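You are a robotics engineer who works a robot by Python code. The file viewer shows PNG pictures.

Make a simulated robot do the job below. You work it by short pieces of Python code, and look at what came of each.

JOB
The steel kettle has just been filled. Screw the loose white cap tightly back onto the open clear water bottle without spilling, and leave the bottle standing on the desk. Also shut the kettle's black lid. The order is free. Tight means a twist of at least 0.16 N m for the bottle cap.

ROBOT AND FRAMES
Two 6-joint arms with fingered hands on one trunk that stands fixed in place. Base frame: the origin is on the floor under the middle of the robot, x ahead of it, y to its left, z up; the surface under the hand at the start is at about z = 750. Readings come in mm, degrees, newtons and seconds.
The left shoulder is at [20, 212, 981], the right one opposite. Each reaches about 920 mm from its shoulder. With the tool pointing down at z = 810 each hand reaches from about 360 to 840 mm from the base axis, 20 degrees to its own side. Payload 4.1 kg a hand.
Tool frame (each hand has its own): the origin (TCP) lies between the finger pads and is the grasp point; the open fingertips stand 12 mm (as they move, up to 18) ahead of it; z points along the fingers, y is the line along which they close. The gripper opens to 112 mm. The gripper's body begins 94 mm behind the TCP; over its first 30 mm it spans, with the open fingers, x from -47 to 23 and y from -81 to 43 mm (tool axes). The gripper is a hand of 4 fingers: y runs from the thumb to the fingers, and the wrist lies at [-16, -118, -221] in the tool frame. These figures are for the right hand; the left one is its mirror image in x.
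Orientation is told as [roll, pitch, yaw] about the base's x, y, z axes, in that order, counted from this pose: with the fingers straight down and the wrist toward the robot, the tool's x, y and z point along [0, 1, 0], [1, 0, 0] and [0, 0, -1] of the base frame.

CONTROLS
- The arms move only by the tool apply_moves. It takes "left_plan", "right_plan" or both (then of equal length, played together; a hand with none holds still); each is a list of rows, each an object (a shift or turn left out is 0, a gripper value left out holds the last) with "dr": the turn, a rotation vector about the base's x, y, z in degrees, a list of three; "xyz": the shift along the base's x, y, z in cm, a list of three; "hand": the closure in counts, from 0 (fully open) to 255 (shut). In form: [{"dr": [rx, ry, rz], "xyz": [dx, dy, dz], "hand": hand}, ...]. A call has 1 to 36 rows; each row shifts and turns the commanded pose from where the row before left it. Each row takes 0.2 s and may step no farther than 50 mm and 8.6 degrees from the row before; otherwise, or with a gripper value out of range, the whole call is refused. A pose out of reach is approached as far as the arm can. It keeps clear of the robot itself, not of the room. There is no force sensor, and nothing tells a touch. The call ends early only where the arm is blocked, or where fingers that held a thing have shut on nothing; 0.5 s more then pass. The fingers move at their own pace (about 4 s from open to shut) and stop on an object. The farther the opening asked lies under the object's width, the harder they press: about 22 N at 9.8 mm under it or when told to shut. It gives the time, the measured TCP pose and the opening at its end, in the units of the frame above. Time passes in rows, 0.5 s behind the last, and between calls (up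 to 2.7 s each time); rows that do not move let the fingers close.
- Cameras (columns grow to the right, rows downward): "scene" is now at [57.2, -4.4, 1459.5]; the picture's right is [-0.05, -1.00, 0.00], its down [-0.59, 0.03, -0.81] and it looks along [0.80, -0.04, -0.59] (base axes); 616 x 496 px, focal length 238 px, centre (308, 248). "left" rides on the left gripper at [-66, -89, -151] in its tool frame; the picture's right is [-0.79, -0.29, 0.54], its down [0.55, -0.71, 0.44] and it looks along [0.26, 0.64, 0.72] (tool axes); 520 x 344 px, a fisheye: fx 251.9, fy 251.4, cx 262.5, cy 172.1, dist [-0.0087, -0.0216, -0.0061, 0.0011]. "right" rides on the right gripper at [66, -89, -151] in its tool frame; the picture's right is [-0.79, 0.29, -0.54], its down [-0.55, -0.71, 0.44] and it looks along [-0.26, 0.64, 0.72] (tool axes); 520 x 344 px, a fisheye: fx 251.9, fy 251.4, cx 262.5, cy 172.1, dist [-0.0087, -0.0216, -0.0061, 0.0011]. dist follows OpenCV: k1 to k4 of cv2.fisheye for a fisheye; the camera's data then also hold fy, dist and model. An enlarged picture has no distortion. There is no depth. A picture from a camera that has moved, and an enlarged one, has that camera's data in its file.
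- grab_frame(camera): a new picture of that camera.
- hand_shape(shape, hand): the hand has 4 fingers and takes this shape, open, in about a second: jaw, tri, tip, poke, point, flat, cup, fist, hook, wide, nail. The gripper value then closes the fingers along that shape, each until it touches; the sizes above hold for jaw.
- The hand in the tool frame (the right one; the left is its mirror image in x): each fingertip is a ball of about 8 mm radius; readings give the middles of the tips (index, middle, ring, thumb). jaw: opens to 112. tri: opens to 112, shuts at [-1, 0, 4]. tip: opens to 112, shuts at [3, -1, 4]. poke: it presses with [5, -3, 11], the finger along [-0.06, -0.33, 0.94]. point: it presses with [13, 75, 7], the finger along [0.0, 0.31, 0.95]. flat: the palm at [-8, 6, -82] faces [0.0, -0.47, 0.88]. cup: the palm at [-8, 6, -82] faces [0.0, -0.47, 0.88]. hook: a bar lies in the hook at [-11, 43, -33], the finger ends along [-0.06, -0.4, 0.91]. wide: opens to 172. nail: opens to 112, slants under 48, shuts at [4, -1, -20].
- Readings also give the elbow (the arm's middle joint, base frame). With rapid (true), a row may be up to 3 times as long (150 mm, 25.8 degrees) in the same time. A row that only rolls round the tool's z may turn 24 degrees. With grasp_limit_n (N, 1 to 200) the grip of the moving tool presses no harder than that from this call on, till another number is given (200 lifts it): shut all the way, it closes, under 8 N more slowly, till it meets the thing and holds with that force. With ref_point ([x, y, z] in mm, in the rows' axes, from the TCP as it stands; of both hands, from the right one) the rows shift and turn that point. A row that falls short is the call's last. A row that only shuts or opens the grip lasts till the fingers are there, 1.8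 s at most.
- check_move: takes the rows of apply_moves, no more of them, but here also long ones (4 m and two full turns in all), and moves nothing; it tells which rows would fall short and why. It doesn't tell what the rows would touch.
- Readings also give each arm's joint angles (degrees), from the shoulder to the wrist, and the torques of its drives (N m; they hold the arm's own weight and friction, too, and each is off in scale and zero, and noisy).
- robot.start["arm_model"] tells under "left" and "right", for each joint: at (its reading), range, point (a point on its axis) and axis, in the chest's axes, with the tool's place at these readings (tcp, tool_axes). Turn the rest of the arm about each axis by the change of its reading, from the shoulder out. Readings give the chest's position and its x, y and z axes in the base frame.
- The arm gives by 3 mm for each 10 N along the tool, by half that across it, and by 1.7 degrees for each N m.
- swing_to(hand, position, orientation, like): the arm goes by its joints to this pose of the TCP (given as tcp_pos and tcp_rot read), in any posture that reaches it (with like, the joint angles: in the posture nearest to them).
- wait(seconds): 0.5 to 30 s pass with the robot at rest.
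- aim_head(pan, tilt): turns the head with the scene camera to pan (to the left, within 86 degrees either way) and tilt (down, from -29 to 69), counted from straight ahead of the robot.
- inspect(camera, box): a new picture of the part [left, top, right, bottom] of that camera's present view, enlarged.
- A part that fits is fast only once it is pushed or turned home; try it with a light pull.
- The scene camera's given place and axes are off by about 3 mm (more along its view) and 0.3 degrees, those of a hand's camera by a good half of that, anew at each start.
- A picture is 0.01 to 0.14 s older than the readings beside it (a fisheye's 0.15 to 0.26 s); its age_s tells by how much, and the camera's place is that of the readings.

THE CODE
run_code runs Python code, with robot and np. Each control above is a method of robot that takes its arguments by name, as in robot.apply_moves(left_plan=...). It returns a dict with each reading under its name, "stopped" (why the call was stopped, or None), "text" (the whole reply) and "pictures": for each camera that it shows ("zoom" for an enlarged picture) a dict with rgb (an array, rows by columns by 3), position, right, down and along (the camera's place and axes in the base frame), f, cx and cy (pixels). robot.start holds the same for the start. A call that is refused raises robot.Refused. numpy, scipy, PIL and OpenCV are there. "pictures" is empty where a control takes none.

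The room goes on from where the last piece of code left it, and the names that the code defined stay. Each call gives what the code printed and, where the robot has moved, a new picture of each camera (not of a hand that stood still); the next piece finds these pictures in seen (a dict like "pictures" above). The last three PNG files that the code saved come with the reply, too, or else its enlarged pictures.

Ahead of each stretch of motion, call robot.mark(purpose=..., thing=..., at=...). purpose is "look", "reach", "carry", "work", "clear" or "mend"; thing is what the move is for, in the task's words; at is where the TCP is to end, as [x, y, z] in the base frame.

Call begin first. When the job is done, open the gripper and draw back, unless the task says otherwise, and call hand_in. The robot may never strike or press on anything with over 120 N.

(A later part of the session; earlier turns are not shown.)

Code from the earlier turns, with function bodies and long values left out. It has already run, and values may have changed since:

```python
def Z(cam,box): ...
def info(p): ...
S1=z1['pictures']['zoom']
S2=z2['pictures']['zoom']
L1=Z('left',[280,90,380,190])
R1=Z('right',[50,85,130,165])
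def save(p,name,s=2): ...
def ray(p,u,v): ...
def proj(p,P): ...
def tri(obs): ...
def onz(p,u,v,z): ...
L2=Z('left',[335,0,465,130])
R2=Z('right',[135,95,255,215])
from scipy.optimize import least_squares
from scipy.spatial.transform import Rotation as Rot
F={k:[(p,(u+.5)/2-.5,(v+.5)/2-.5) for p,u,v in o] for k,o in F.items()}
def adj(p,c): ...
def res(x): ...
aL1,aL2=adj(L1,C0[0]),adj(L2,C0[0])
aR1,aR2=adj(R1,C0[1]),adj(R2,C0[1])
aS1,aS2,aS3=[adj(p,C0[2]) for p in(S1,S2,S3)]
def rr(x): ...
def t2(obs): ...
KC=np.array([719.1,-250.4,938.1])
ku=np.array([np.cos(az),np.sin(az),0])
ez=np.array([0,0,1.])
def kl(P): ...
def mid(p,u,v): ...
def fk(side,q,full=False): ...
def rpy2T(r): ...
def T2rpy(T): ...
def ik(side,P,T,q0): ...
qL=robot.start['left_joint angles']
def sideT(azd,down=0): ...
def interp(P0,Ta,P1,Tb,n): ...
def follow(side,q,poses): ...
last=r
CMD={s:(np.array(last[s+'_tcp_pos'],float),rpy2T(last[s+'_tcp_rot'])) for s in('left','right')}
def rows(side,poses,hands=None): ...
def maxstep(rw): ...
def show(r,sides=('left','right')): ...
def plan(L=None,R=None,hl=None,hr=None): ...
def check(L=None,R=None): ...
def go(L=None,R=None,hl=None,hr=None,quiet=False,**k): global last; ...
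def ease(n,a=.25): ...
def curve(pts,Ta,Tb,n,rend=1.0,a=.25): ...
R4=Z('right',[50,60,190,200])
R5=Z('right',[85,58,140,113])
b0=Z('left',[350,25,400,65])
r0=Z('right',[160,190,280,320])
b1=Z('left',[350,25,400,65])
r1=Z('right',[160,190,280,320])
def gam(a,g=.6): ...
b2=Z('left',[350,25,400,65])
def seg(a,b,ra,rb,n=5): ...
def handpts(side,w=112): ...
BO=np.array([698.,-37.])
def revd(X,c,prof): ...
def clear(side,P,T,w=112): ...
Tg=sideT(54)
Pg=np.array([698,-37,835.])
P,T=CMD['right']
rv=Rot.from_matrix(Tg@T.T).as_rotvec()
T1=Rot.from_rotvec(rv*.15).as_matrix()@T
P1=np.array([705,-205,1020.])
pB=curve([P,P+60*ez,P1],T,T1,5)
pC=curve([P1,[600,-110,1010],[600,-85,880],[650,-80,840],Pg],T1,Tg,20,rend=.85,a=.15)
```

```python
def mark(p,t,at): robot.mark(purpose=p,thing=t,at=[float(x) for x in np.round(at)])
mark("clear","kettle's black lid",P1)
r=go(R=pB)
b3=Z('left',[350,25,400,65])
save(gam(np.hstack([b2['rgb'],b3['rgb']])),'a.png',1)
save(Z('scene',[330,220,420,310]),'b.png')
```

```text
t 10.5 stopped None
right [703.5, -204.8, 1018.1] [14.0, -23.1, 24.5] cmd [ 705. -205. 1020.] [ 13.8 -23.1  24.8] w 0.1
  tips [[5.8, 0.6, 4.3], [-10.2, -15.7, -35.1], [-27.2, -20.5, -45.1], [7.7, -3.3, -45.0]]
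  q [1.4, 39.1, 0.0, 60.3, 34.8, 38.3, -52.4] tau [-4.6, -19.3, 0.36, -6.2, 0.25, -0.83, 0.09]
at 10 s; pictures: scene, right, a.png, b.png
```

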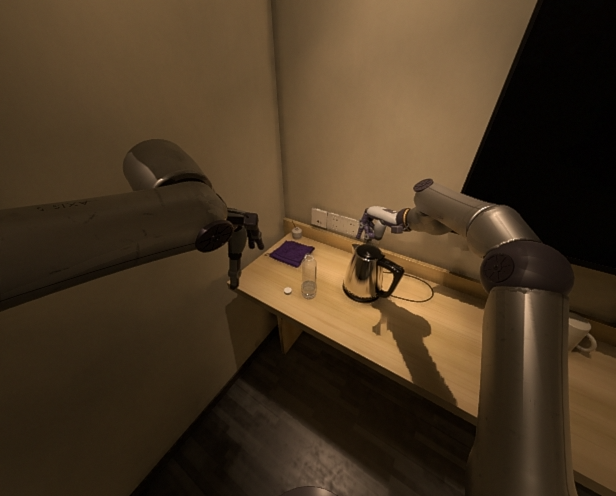

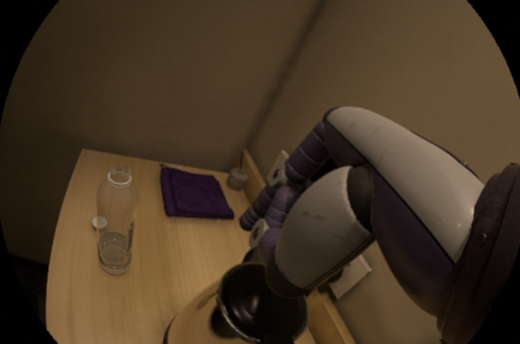

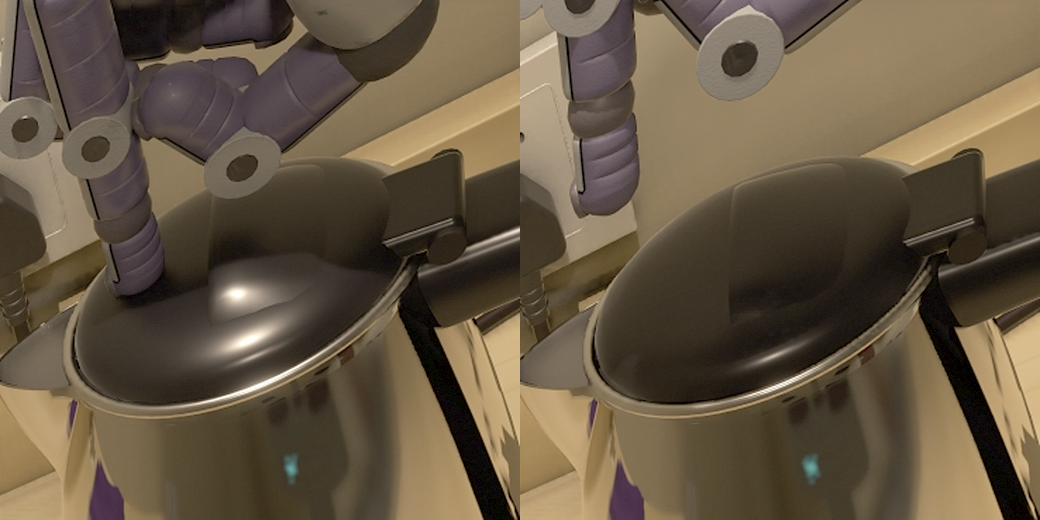

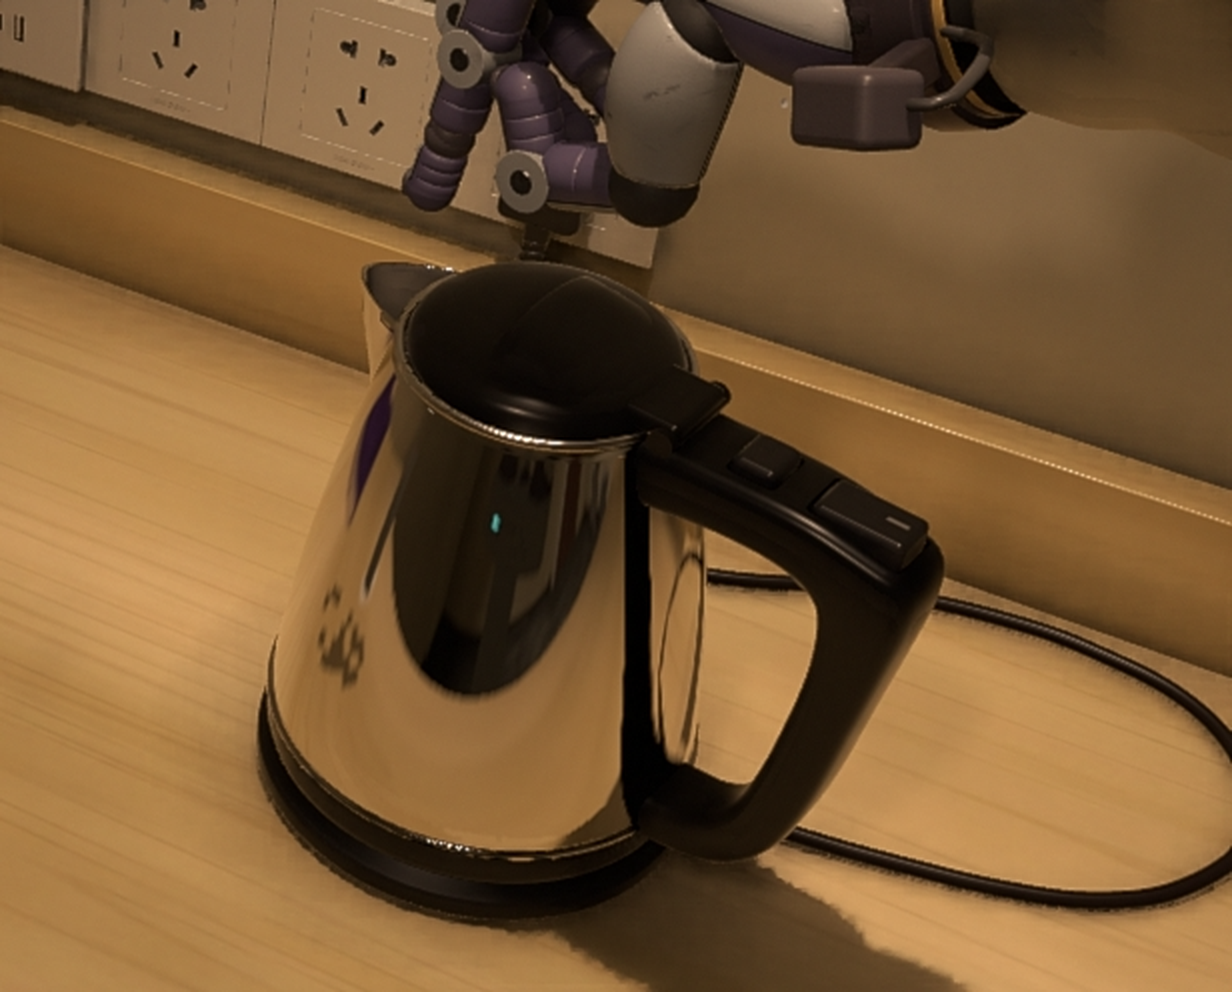

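```python
BO=np.array([697.2,-37.1]);CAP=np.array([714.2,44.7,765.7])
Tg=sideT(54);Pg=np.r_[BO,850]+4*Tg[:,2]
mark("reach","clear water bottle",Pg)
r=robot.hand_shape(shape="jaw",hand="right")
mark("reach","white cap",CAP)
r=robot.hand_shape(shape="tri",hand="left");last=r;show(r)
N=18
pC=curve([P1,[600,-110,1010],[600,-85,890],[650,-80,855],Pg],T1,Tg,N,rend=.85,a=.18)
Tc=rpy2T([0,0,-8]);Pc=CAP+[0,0,32]
Pl,Tl=CMD['left']
pL=curve([Pl,[640,90,1060],Pc+[0,10,130],Pc],Tl,Tc,N,a=.2)
def hh(PL,TL,PR,TR,wl=112,wr=112):
    A=handpts('left',wl);B=handpts('right',wr);XA=PL+A[:,:3]@TL.T;XB=PR+B[:,:3]@TR.T
    return round((np.linalg.norm(XA[:,None]-XB[None],axis=2)-A[:,3:4]-B[:,3]).min())
for (q,e),a,b in zip(follow('left',qL,pL),pL,pC):print(a[0].round(0),q.round(0),round(e,1),clear('left',*a),clear('right',*b),hh(*a,*b))
print(hh(CAP,Tc,Pg,Tg,50,57),clear('left',CAP,Tc,50))
check(L=pL,R=pC)
```

```text
t 12.3 stopped None
left [451.1, 111.5, 1130.6] [-0.1, -0.1, -11.5] cmd [ 451.2  111.5 1130.6] [ -0.1  -0.1 -11.5] w 111.8
  tips [[-11.8, 63.1, 3.7], [10.7, 64.0, 4.3], [27.1, -17.9, -36.6], [0.6, -64.5, 1.9]]
  q [-37.7, 6.2, 0.0, 106.7, -39.8, 49.7, 41.3] tau [-3.6, -7.5, 0.15, -7.95, -1.1, -0.66, 0.01]
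right [703.7, -205.2, 1018.1] [14.0, -23.0, 24.6] cmd [ 705. -205. 1020.] [ 13.8 -23.1  24.8] w 107.1
  tips [[12.0, 62.4, 3.9], [-11.4, 63.4, 3.6], [-34.6, 65.7, 0.0], [0.2, -63.7, 1.9]]
  q [1.5, 39.2, 0.0, 60.1, 34.8, 38.4, -52.4] tau [-5.09, -18.66, 0.16, -6.05, 0.25, -0.79, 0.1]
[ 455.  111. 1129.] [-37.   7.   0. 106. -40.  49.  41.] 0.0 {'kettle': 384, 'handle': 427, 'bottle': 262, 'desk': 366} {'kettle': 51, 'handle': 68, 'bottle': 150, 'desk': 234} 294
[ 468.  110. 1124.] [-36.   9.   0. 105. -40.  48.  40.] 0.0 {'kettle': 375, 'handle': 419, 'bottle': 250, 'desk': 361} {'kettle': 56, 'handle': 75, 'bottle': 145, 'desk': 232} 287
[ 488.  107. 1116.] [-34.  11.   0. 103. -40.  47.  40.] 0.0 {'kettle': 360, 'handle': 407, 'bottle': 232, 'desk': 353} {'kettle': 65, 'handle': 90, 'bottle': 137, 'desk': 228} 278
[ 515.  103. 1102.] [-32.  16.   0. 100. -40.  45.  39.] 0.0 {'kettle': 341, 'handle': 391, 'bottle': 205, 'desk': 339} {'kettle': 69, 'handle': 106, 'bottle': 126, 'desk': 222} 259
[ 543.   99. 1087.] [-30.  20.   0.  97. -41.  43.  38.] 0.0 {'kettle': 321, 'handle': 376, 'bottle': 179, 'desk': 324} {'kettle': 63, 'handle': 106, 'bottle': 114, 'desk': 214} 228
[ 569.   94. 1069.] [-28.  24.   0.  93. -41.  41.  38.] 0.0 {'kettle': 303, 'handle': 361, 'bottle': 153, 'desk': 306} {'kettle': 56, 'handle': 95, 'bottle': 101, 'desk': 204} 202
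[ 594.   89. 1050.] [-27.  28.   0.  90. -42.  39.  38.] 0.0 {'kettle': 286, 'handle': 348, 'bottle': 128, 'desk': 287} {'kettle': 49, 'handle': 82, 'bottle': 88, 'desk': 192} 181
[ 617.   84. 1029.] [-25.  33.   0.  87. -42.  38.  38.] 0.0 {'kettle': 270, 'handle': 337, 'bottle': 105, 'desk': 266} {'kettle': 37, 'handle': 74, 'bottle': 74, 'desk': 178} 167
[ 638.   78. 1006.] [-24.  37.   0.  85. -43.  36.  39.] 0.0 {'kettle': 257, 'handle': 327, 'bottle': 86, 'desk': 243} {'kettle': 29, 'handle': 71, 'bottle': 62, 'desk': 164} 157
[657.  73. 981.] [-23.  41.   0.  82. -45.  34.  40.] 0.0 {'kettle': 246, 'handle': 319, 'bottle': 72, 'desk': 218} {'kettle': 31, 'handle': 75, 'bottle': 54, 'desk': 148} 151
[674.  67. 955.] [-22.  45.   0.  80. -47.  32.  41.] 0.0 {'kettle': 237, 'handle': 314, 'bottle': 66, 'desk': 192} {'kettle': 32, 'handle': 86, 'bottle': 43, 'desk': 127} 140
[688.  62. 927.] [-21.  48.   0.  79. -49.  30.  44.] 0.0 {'kettle': 228, 'handle': 308, 'bottle': 57, 'desk': 164} {'kettle': 33, 'handle': 100, 'bottle': 32, 'desk': 98} 120
[699.  57. 898.] [-20.  52.   0.  78. -53.  28.  47.] 0.0 {'kettle': 220, 'handle': 288, 'bottle': 58, 'desk': 135} {'kettle': 34, 'handle': 109, 'bottle': 28, 'desk': 73} 98
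[707.  52. 867.] [-18.  55.   0.  78. -58.  26.  52.] 0.0 {'kettle': 212, 'handle': 271, 'bottle': 51, 'desk': 104} {'kettle': 38, 'handle': 120, 'bottle': 25, 'desk': 52} 76
[712.  48. 837.] [-17.  58.   0.  78. -65.  23.  58.] 0.0 {'kettle': 203, 'handle': 257, 'bottle': 39, 'desk': 74} {'kettle': 41, 'handle': 132, 'bottle': 23, 'desk': 43} 54
[714.  46. 815.] [-16.  60.   0.  79. -71.  22.  64.] 0.0 {'kettle': 196, 'handle': 250, 'bottle': 30, 'desk': 52} {'kettle': 45, 'handle': 142, 'bottle': 24, 'desk': 39} 37
[714.  45. 802.] [-15.  61.   0.  79. -75.  21.  68.] 0.0 {'kettle': 192, 'handle': 247, 'bottle': 28, 'desk': 39} {'kettle': 49, 'handle': 148, 'bottle': 23, 'desk': 38} 26
[714.  45. 798.] [-15.  61.   0.  80. -76.  21.  70.] 0.0 {'kettle': 191, 'handle': 246, 'bottle': 27, 'desk': 35} {'kettle': 50, 'handle': 150, 'bottle': 21, 'desk': 38} 23
32 {'kettle': 185, 'handle': 244, 'bottle': 27, 'desk': 3}
{'left_plan': (18, (np.float64(31.7), np.float64(0.2))), 'right_plan': (18, (np.float64(21.0), np.float64(6.9)))}
every row is in reach
left fingertips at the last pose, as now bent (base frame): [[774.0, 23.0, 793.0], [778.0, 46.0, 793.0], [699.0, 73.0, 834.0], [650.0, 53.0, 796.0]]
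right fingertips at the last pose, as now bent (base frame): [[753.0, -68.0, 861.0], [753.0, -69.0, 838.0], [752.0, -73.0, 815.0], [649.0, 5.0, 849.0]]
at 12 s; pictures: scene, right
```

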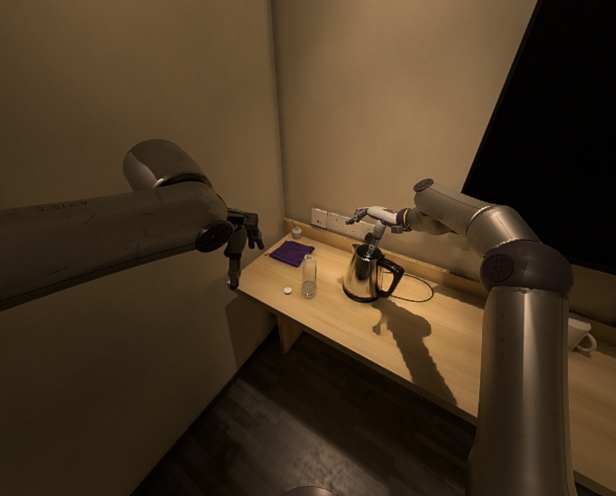

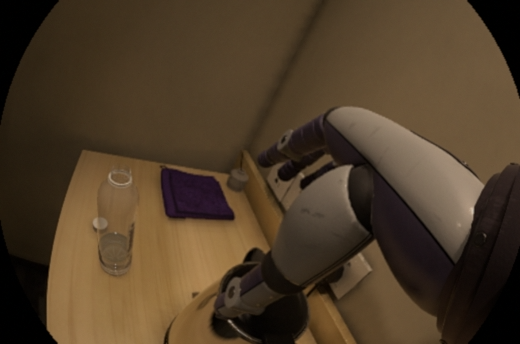

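```python
mark("reach","clear water bottle and white cap",Pc)
r=go(L=pL,R=pC,hl=140,hr=[0]*14+[70]*4)
L5=Z('left',[200,130,350,280]);R6=Z('right',[150,60,400,310])
save(L5,'a.png');save(R6,'b.png');save(Z('scene',[265,235,345,315]),'c.png')
```

```text
t 16.4 stopped None
left [712.3, 43.3, 795.9] [0.3, 0.2, -8.0] cmd [714.2  44.7 797.7] [ 0.  0. -8.] w 50.8
  tips [[-8.9, 32.3, 4.5], [11.4, 32.6, 4.2], [26.7, -21.0, -44.7], [0.2, -34.4, 2.9]]
  q [-15.1, 61.2, 0.0, 80.2, -77.3, 20.9, 70.6] tau [-8.23, -24.3, 0.12, -6.8, -0.69, -0.39, 0.05]
right [699.0, -35.5, 847.7] [90.3, 0.0, -36.2] cmd [699.6 -33.9 850. ] [ 90.   0. -36.] w 82.0
  tips [[10.7, 46.6, 5.4], [-11.4, 47.7, 4.6], [-32.8, 46.5, 0.1], [-0.1, -48.8, 4.1]]
  q [5.8, 68.6, 0.0, 95.3, 156.8, 69.5, -102.7] tau [-5.11, -20.04, 0.09, -2.77, -0.04, 1.7, -0.07]
at 16 s; pictures: scene, right, left, a.png, b.png, c.png
```

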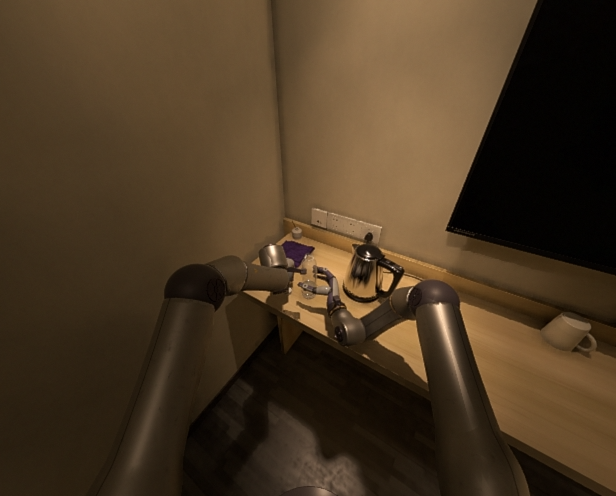

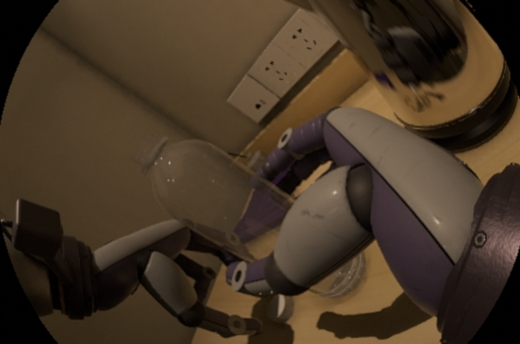

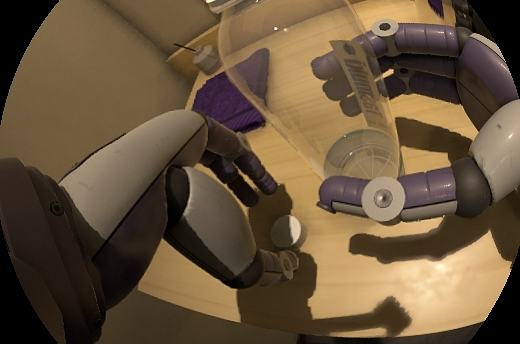

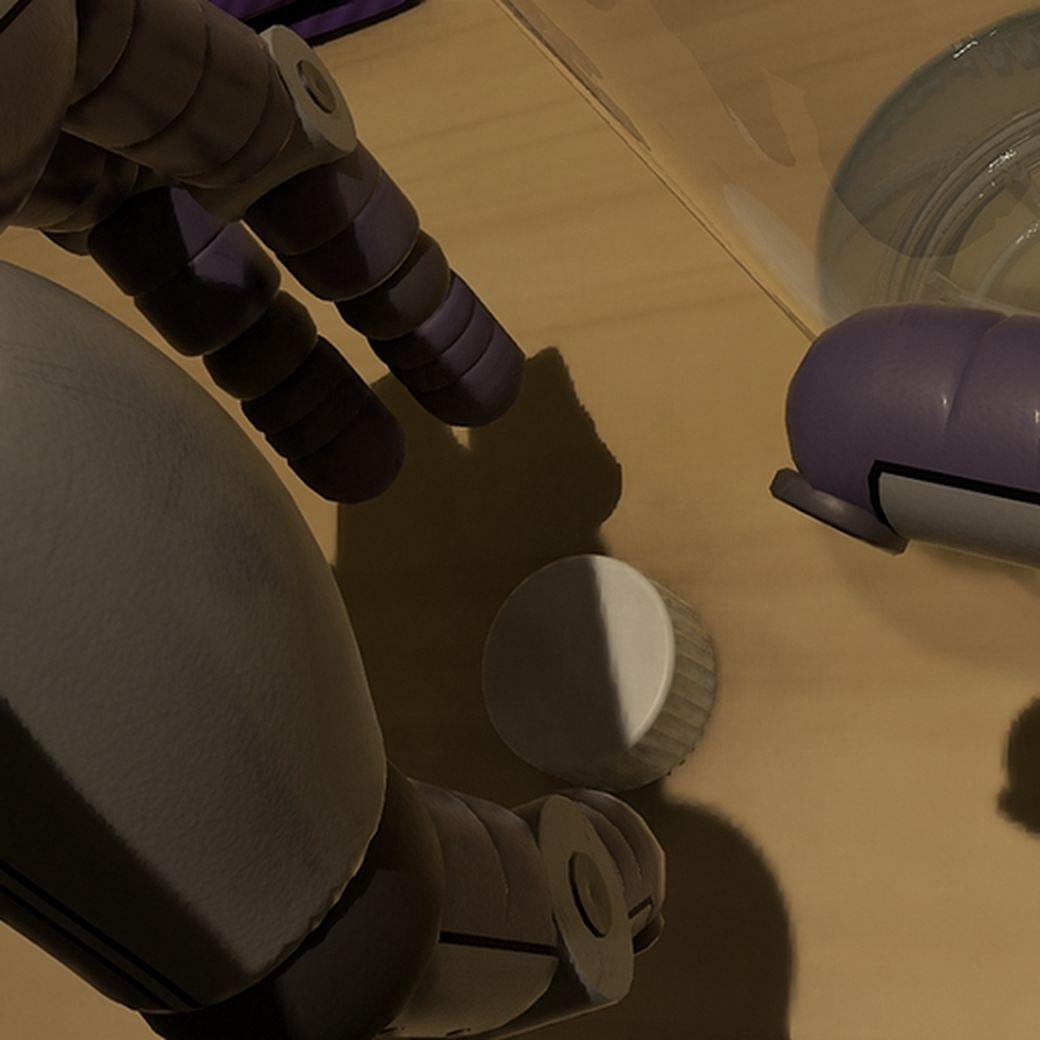

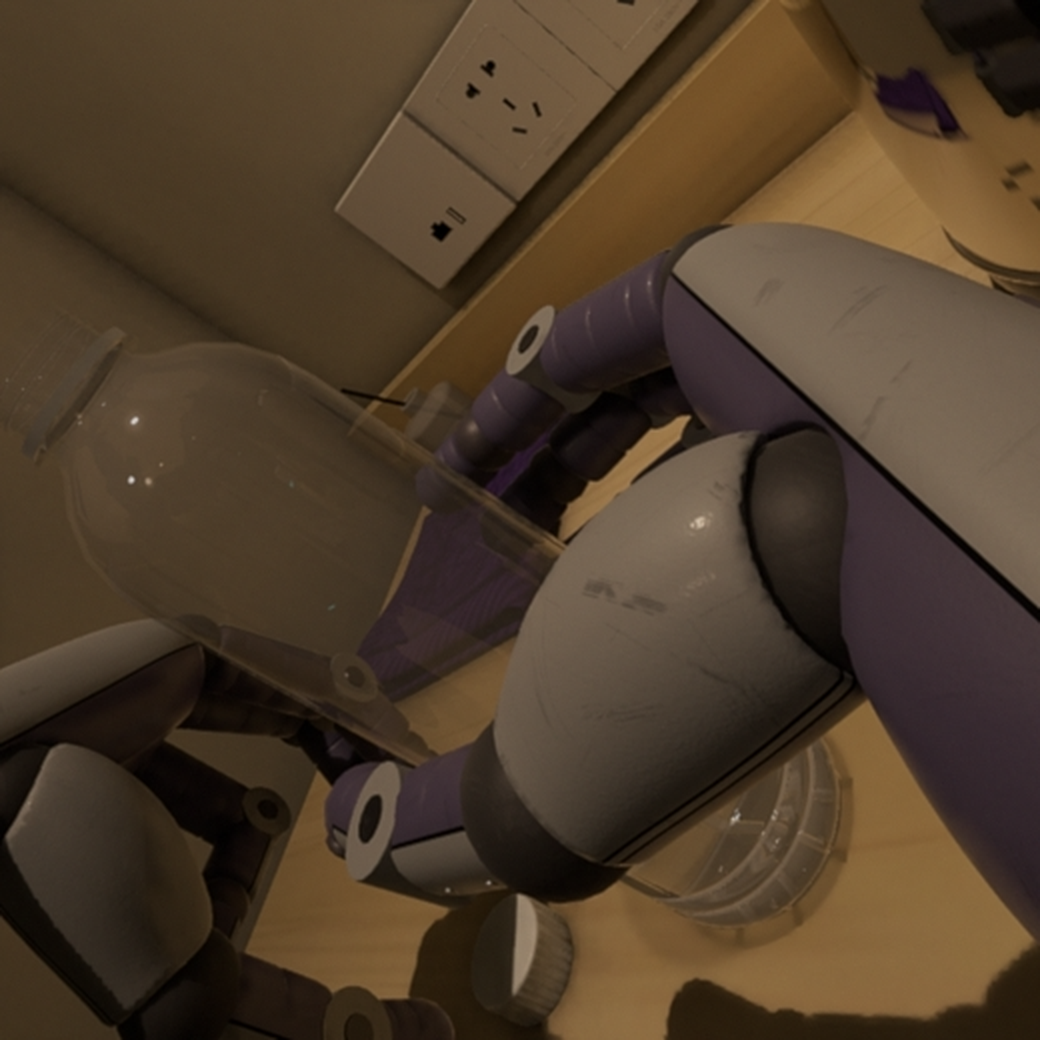

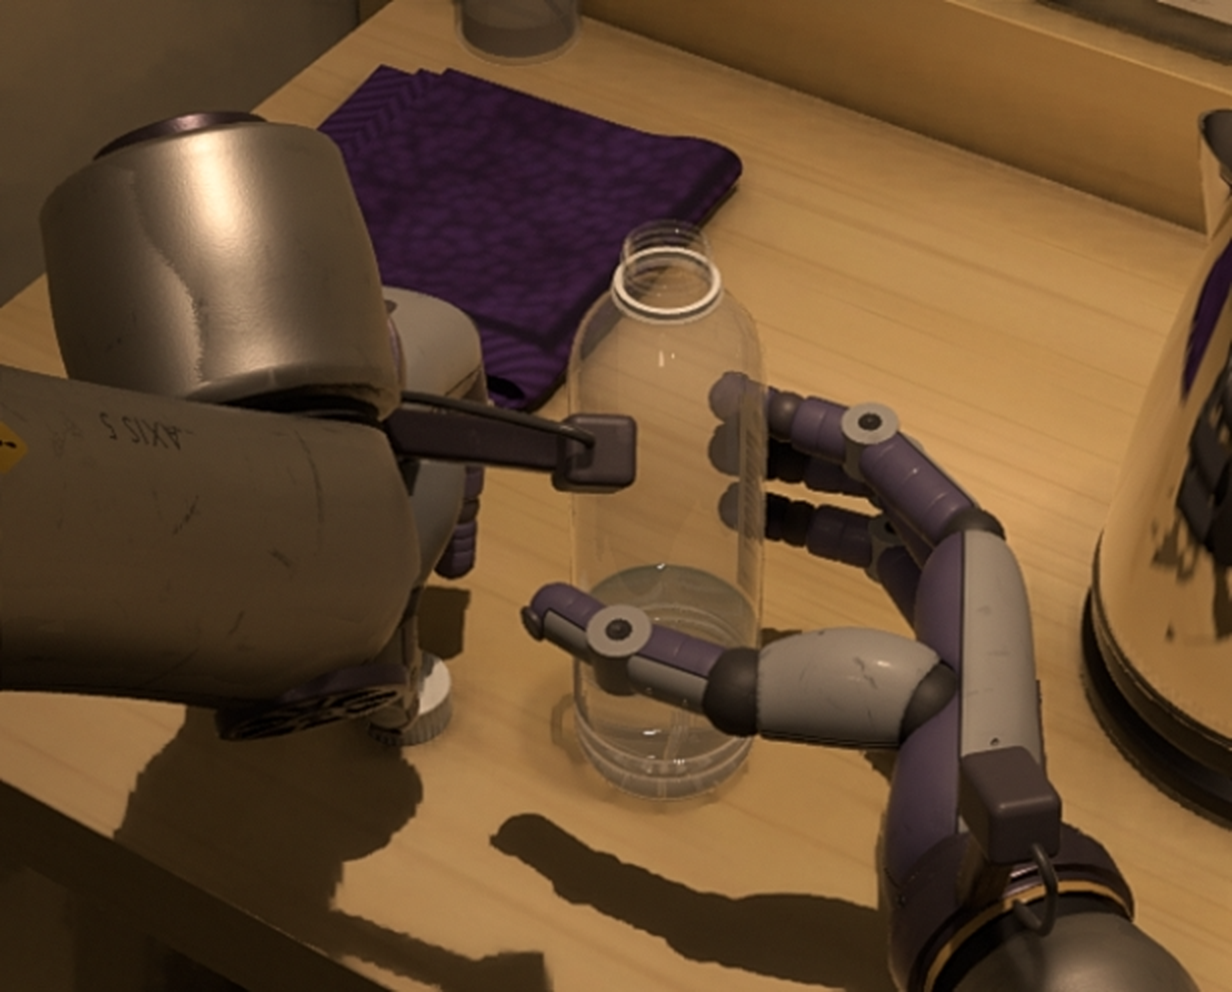

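```python
L6=Z('left',[260,203,320,263]);R7=Z('right',[250,280,310,340]);R8=Z('right',[115,115,195,195])
save(gam(L6['rgb']),'a.png');save(gam(R7['rgb']),'b.png');save(gam(R8['rgb']),'c.png')
```

```text
at 16 s; pictures: a.png, b.png, c.png
```

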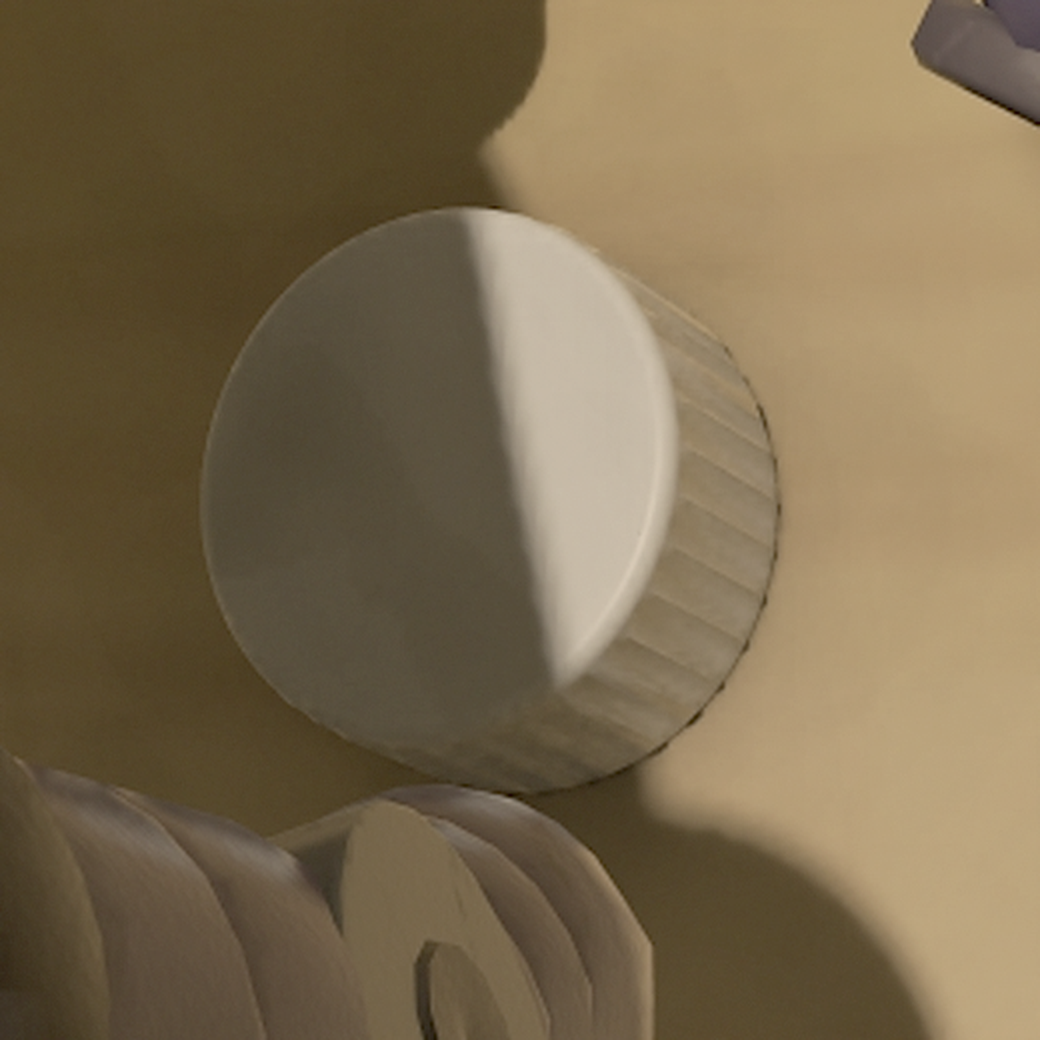

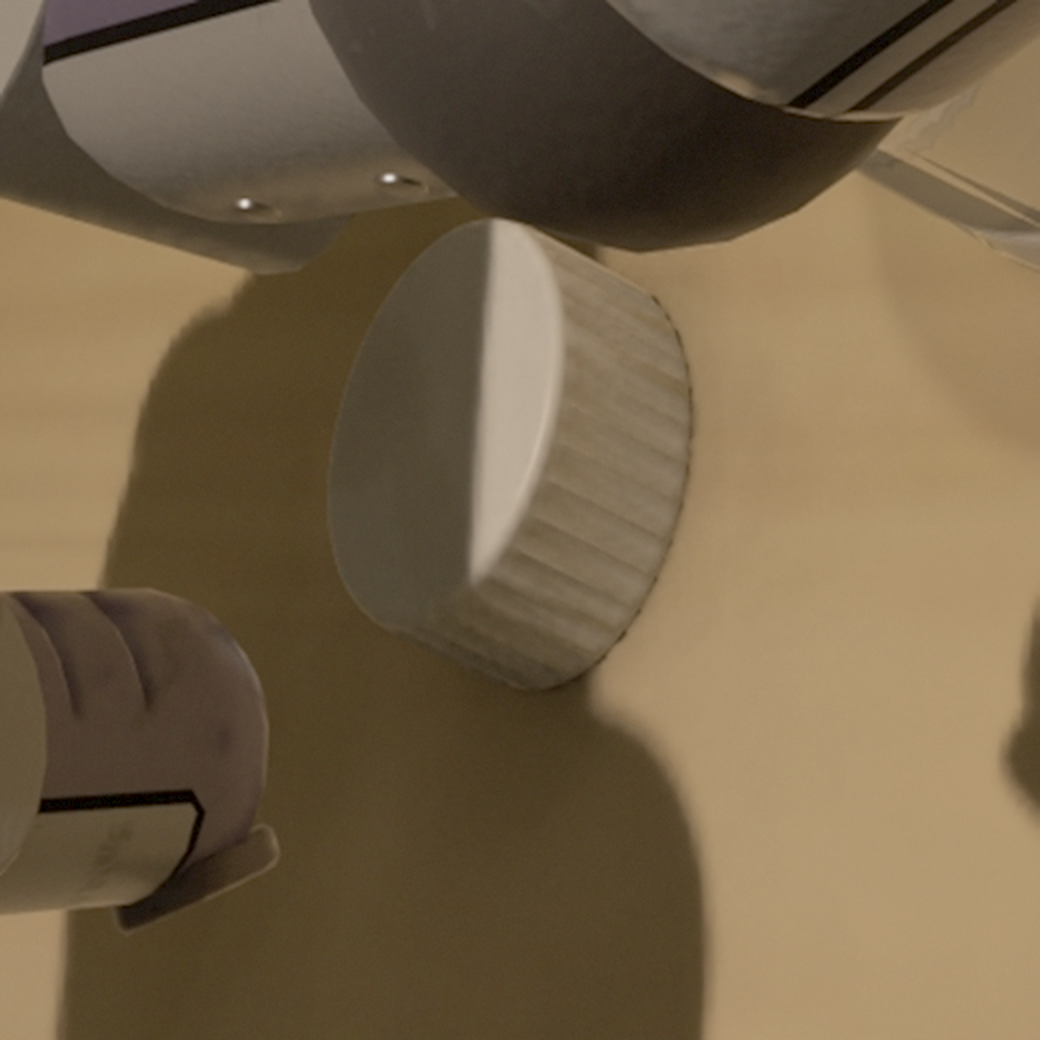

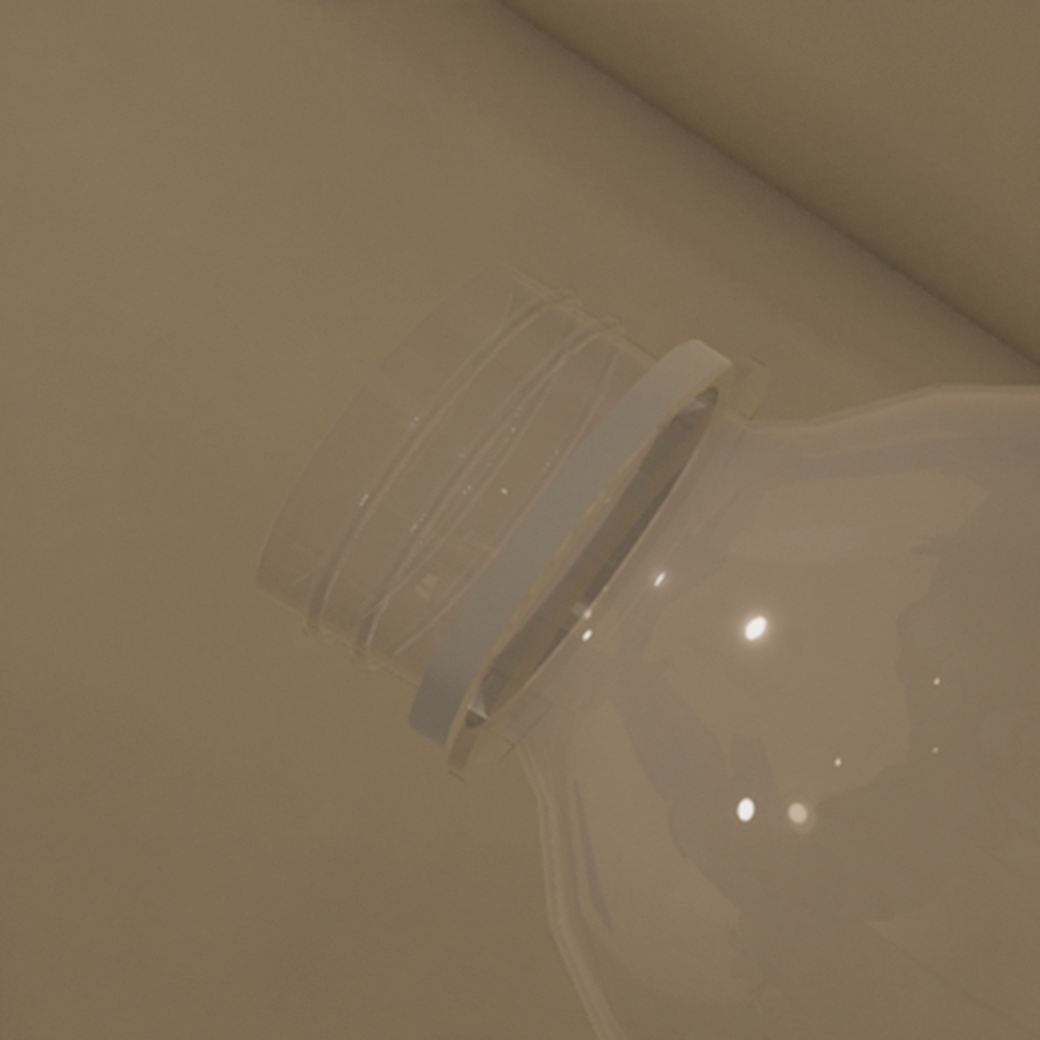

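```python
def adjc(p,c):
    M=np.stack([p['right'],p['down'],p['along']],1)
    return adj(p,np.r_[M@c[:3],M@c[3:6]])
VIEW={id(L1):(0,0),id(L2):(0,0),id(R1):(1,1),id(R2):(1,1),id(S1):(2,2),id(S2):(2,2),id(R4):(1,3),id(R5):(1,3),id(L5):(0,4),id(L6):(0,4),id(R6):(1,5),id(R7):(1,5),id(R8):(1,5)}
h2=lambda o:[(p,u/2-.25,v/2-.25) for p,u,v in o]
G={k:list(v) for k,v in F.items()}
G['ring']+=h2([(R5,595,551),(R8,552,530)]);G['mouth']+=h2([(R5,630,446),(R8,381,423)]);G['cap']+=h2([(R4,456,655)]);G['bottom']+=h2([(R4,476,838)])
def circres(p,C,R,pts,n=ez):
    a=np.cross(n,[1,0,0]);a/=np.linalg.norm(a);b=np.cross(n,a)
    t=np.linspace(0,2*np.pi,361);U=proj(p,C+R*(np.outer(np.cos(t),a)+np.outer(np.sin(t),b)));r=[]
    for uv in np.array(pts)/2-.25:
        i=np.argmin(np.linalg.norm((U[:-1]+U[1:])/2-uv,axis=1));d=U[i+1]-U[i];w=uv-U[i];r.append((d[0]*w[1]-d[1]*w[0])/np.linalg.norm(d))
    return r
ctop=[(L6,[(201,490),(230,365),(310,265),(400,218),(480,208),(560,230),(640,305),(678,430),(655,570),(570,682),(215,590),(262,675)]),
(R7,[(328,490),(352,365),(410,265),(495,218),(548,255),(565,340),(540,475),(475,585),(345,585)])]
cbot=[(L6,[(728,348),(764,415),(779,505),(766,598),(722,688),(660,750),(590,785),(520,793)]),(R7,[(655,297),(685,360),(692,420),(678,520),(640,610),(590,670),(535,689)])]
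gk=list(G)
PL,TL=np.array(last['left_tcp_pos']),rpy2T(last['left_tcp_rot']);tipsL=PL+np.array(last['left_fingertips'])@TL.T
def res(x):
    C=x[:18].reshape(3,6);D=x[18:54].reshape(6,6);R,H=x[54:56];P=dict(zip(gk,x[56:].reshape(-1,3)));r=[];cache={}
    def A(p):
        if id(p) not in cache: c,v=VIEW[id(p)];cache[id(p)]=adjc(p,C[c]+D[v])
        return cache[id(p)]
    for k in gk:
        for p,u,v in G[k]: r+=list((proj(A(p),P[k])[0]-[u,v])/(2 if p is R8 or p is R5 else .8))
    for p,pts in ctop:r+=circres(A(p),P['cap']-[0,0,.5],R-.2,pts)
    for p,pts in cbot:r+=circres(A(p),P['cap']-[0,0,H],R,pts)
    for i,s in enumerate([.55,.55,1]): r+=list(C[i,:3]/(np.array([2,2,4])*s))+list(C[i,3:]/(.2*s))
    r+=list((D/[.3,.3,.3,.06,.06,.06]).ravel())
    r+=list((P['ring'][:2]-P['bottom'][:2])/.5)+list((P['ring'][:2]-P['mouth'][:2])/.2)
    return np.array(r)
x0=np.r_[np.zeros(54),15,14,np.concatenate([tri(G[k])[0] if k!='cap' else CAP for k in gk])]
s=least_squares(res,x0);print(s.cost,len(s.fun))
CC=s.x[:18].reshape(3,6);print(CC.round(2));print(s.x[18:54].reshape(6,6).round(2));print('R,H',s.x[54:56])
sd=np.sqrt(np.diag(np.linalg.inv(s.jac.T@s.jac)));print(sd[:18].reshape(3,6).round(2))
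for k,P,e in list(zip(gk,s.x[56:].reshape(-1,3),sd[56:].reshape(-1,3)))[:4]:print(k,P.round(1),e.round(1))
print('tips in L5',(proj(adjc(L5,CC[0]),tipsL)*2).round(0),'thumb in R7',(proj(adjc(R7,CC[1]),tipsL[3])*2).round(0))
```

```text
34.35861036688062 172
[[-1.87  0.4  -4.19 -0.12 -0.08  0.03]
 [-0.25 -0.04  0.71 -0.05  0.11  0.01]
 [-1.58  3.66 -0.76 -0.2  -0.18 -0.08]]
[[-0.05 -0.05  0.02 -0.01 -0.02  0.01]
 [ 0.01 -0.08  0.    0.03  0.03  0.02]
 [-0.04  0.08 -0.   -0.02 -0.02 -0.01]
 [-0.05  0.16 -0.06 -0.04 -0.02 -0.03]
 [-0.09  0.08 -0.1  -0.02  0.    0.  ]
 [ 0.02 -0.08  0.07 -0.01  0.02  0.01]]
R,H [15.19772708 13.52994042]
[[0.59 0.65 1.   0.08 0.08 0.08]
 [0.57 0.56 0.95 0.07 0.07 0.08]
 [1.25 1.3  1.63 0.1  0.09 0.1 ]]
cap [715.9  46.2 762.8] [0.9 0.6 1. ]
ring [698.3 -36.2 937.4] [0.8 0.4 0.6]
mouth [698.4 -36.2 948.7] [0.8 0.4 0.6]
bottom [698.2 -36.5 768.6] [0.9 0.5 1. ]
tips in L5 [[471. 372.]
 [351. 449.]
 [ 74. 789.]
 [583. 877.]] thumb in R7 [[141. 751.]]
at 16 s; pictures: none, as the robot has not moved
```

```python
CAP=np.array([715.9,46.2,762.8]);BO=np.array([698.3,-36.2])
def meas(s): return np.array(last[s+'_tcp_pos'],float),rpy2T(last[s+'_tcp_rot'])
off=meas('left')[0]-CMD['left'][0]
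tgt=np.array([715.0,44.9,763.0])
mark("reach","white cap",tgt)
P,T=CMD['left']
r=go(L=curve([P,tgt-off+[0,0,15],tgt-off],T,T,6,a=.4),R=[CMD['right']]*6,hl=[140,140,150,155,155,155],hr=255)
L7=Z('left',[200,150,330,280]);R9=Z('right',[230,250,320,340])
save(gam(L7['rgb']),'a.png');save(gam(R9['rgb']),'b.png');S5=Z('scene',[265,235,345,315]);save(S5,'c.png')
```

```text
t 18.1 stopped None
left [716.2, 47.1, 764.0] [0.3, 0.2, -8.0] cmd [716.9  46.3 764.8] [ 0.  0. -8.] w 43.5
  tips [[-8.8, 27.9, 3.6], [10.1, 29.5, 3.8], [26.6, -20.4, -45.7], [0.0, -29.7, 3.2]]
  q [-12.8, 64.3, 0.0, 79.8, -85.8, 19.1, 77.9] tau [-8.84, -23.85, 0.13, -7.09, -0.48, -0.25, -0.01]
right [699.1, -35.9, 848.0] [90.3, 0.0, -36.2] cmd [699.6 -33.9 850. ] [ 90.   0. -36.] w 52.6
  tips [[9.5, 30.0, 4.5], [-10.8, 31.9, 3.6], [-32.0, 36.2, 0.0], [-0.1, -40.0, 4.1]]
  q [5.8, 68.5, 0.0, 95.3, 156.8, 69.5, -102.7] tau [-5.75, -19.85, 0.22, -2.85, -0.17, 1.54, -0.01]
at 18 s; pictures: scene, right, left, a.png, b.png, c.png
```

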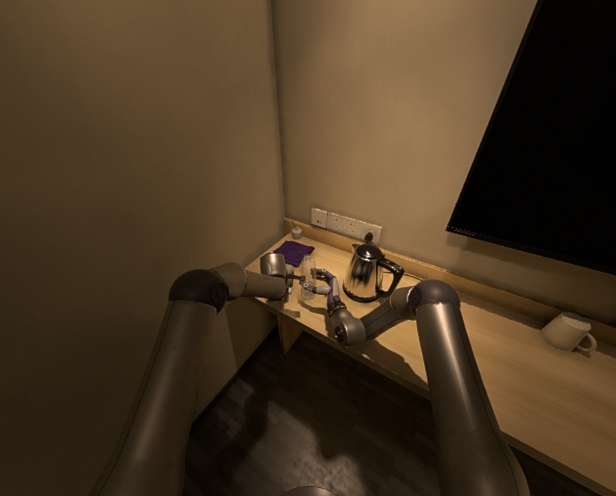

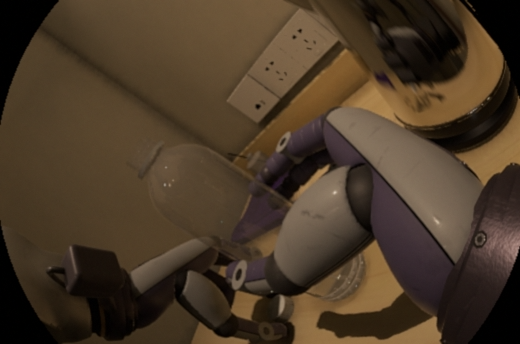

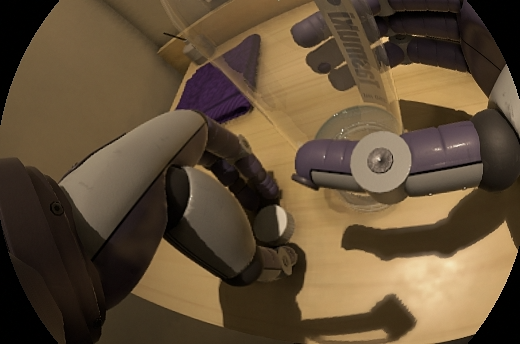

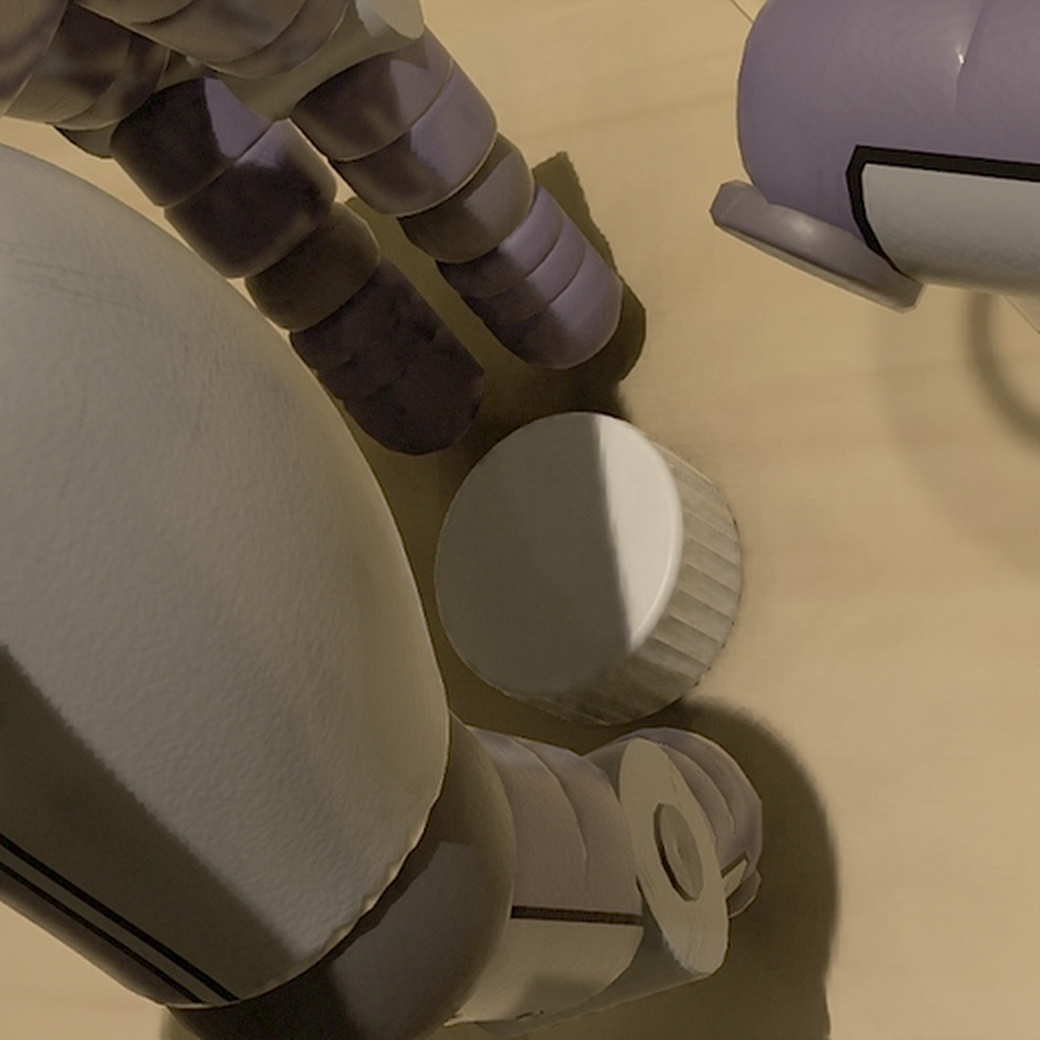

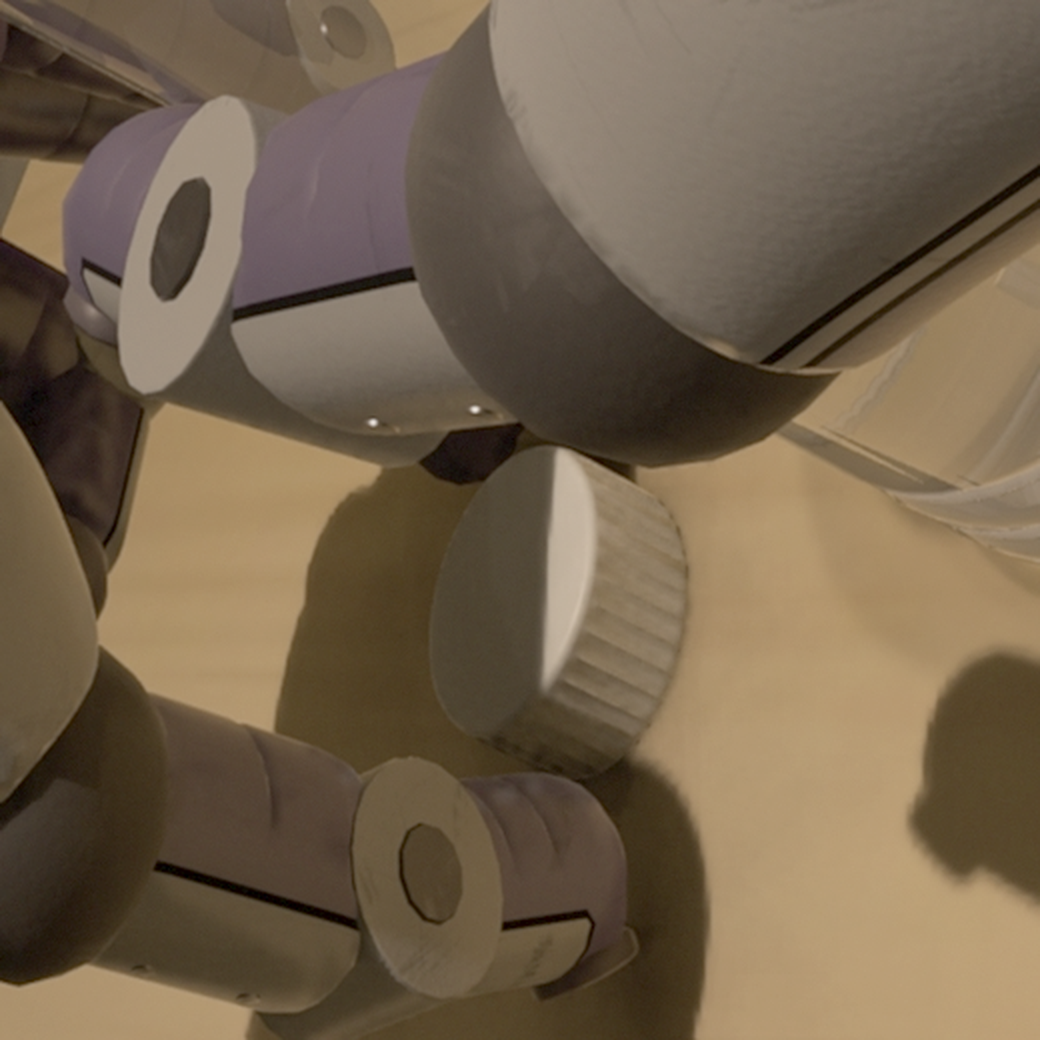

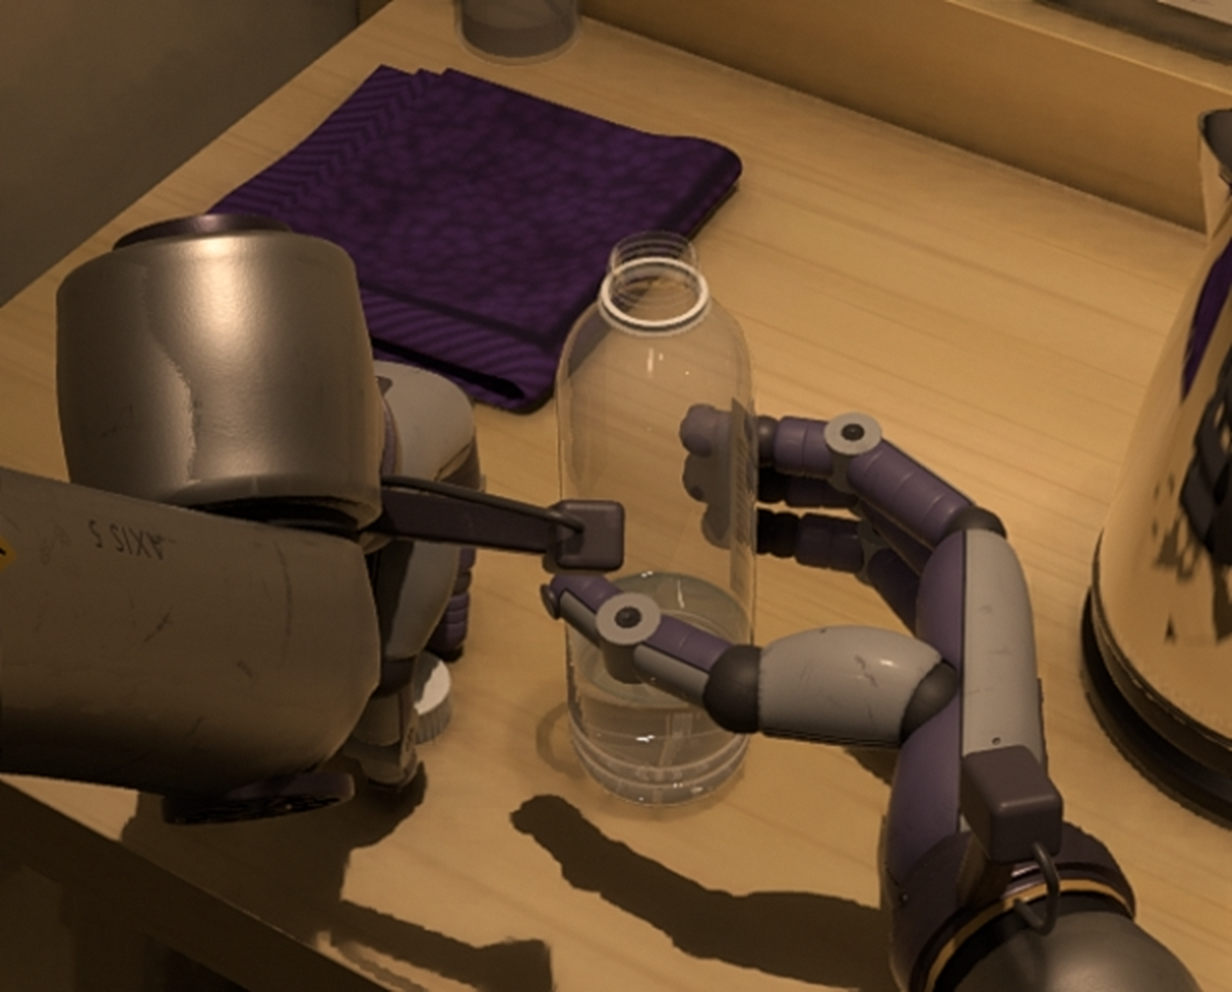

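```python
P,T=CMD['left'];P2=P+[-0.5,-1.8,-1.0]
r=go(L=[(P2,T)]*5,hl=255,grasp_limit_n=10)
L7=Z('left',[200,150,330,280]);R9=Z('right',[230,250,320,340]);R10=Z('right',[115,115,195,195])
save(gam(L7['rgb']),'a.png');save(gam(R9['rgb']),'b.png');save(gam(R10['rgb']),'c.png')
```

```text
t 19.6 stopped None
left [716.2, 43.9, 764.0] [0.3, 0.2, -8.0] cmd [716.4  44.5 763.8] [ 0.  0. -8.] w 22.4
  tips [[-7.8, 18.0, 4.8], [11.3, 18.4, 3.8], [26.8, -21.9, -51.5], [-1.0, -21.7, 2.9]]
  q [-12.9, 64.3, 0.0, 80.0, -86.6, 19.1, 78.7] tau [-8.7, -23.93, 0.14, -6.83, -0.51, -0.21, 0.02]
at 20 s; pictures: scene, right, left, a.png, b.png, c.png
```

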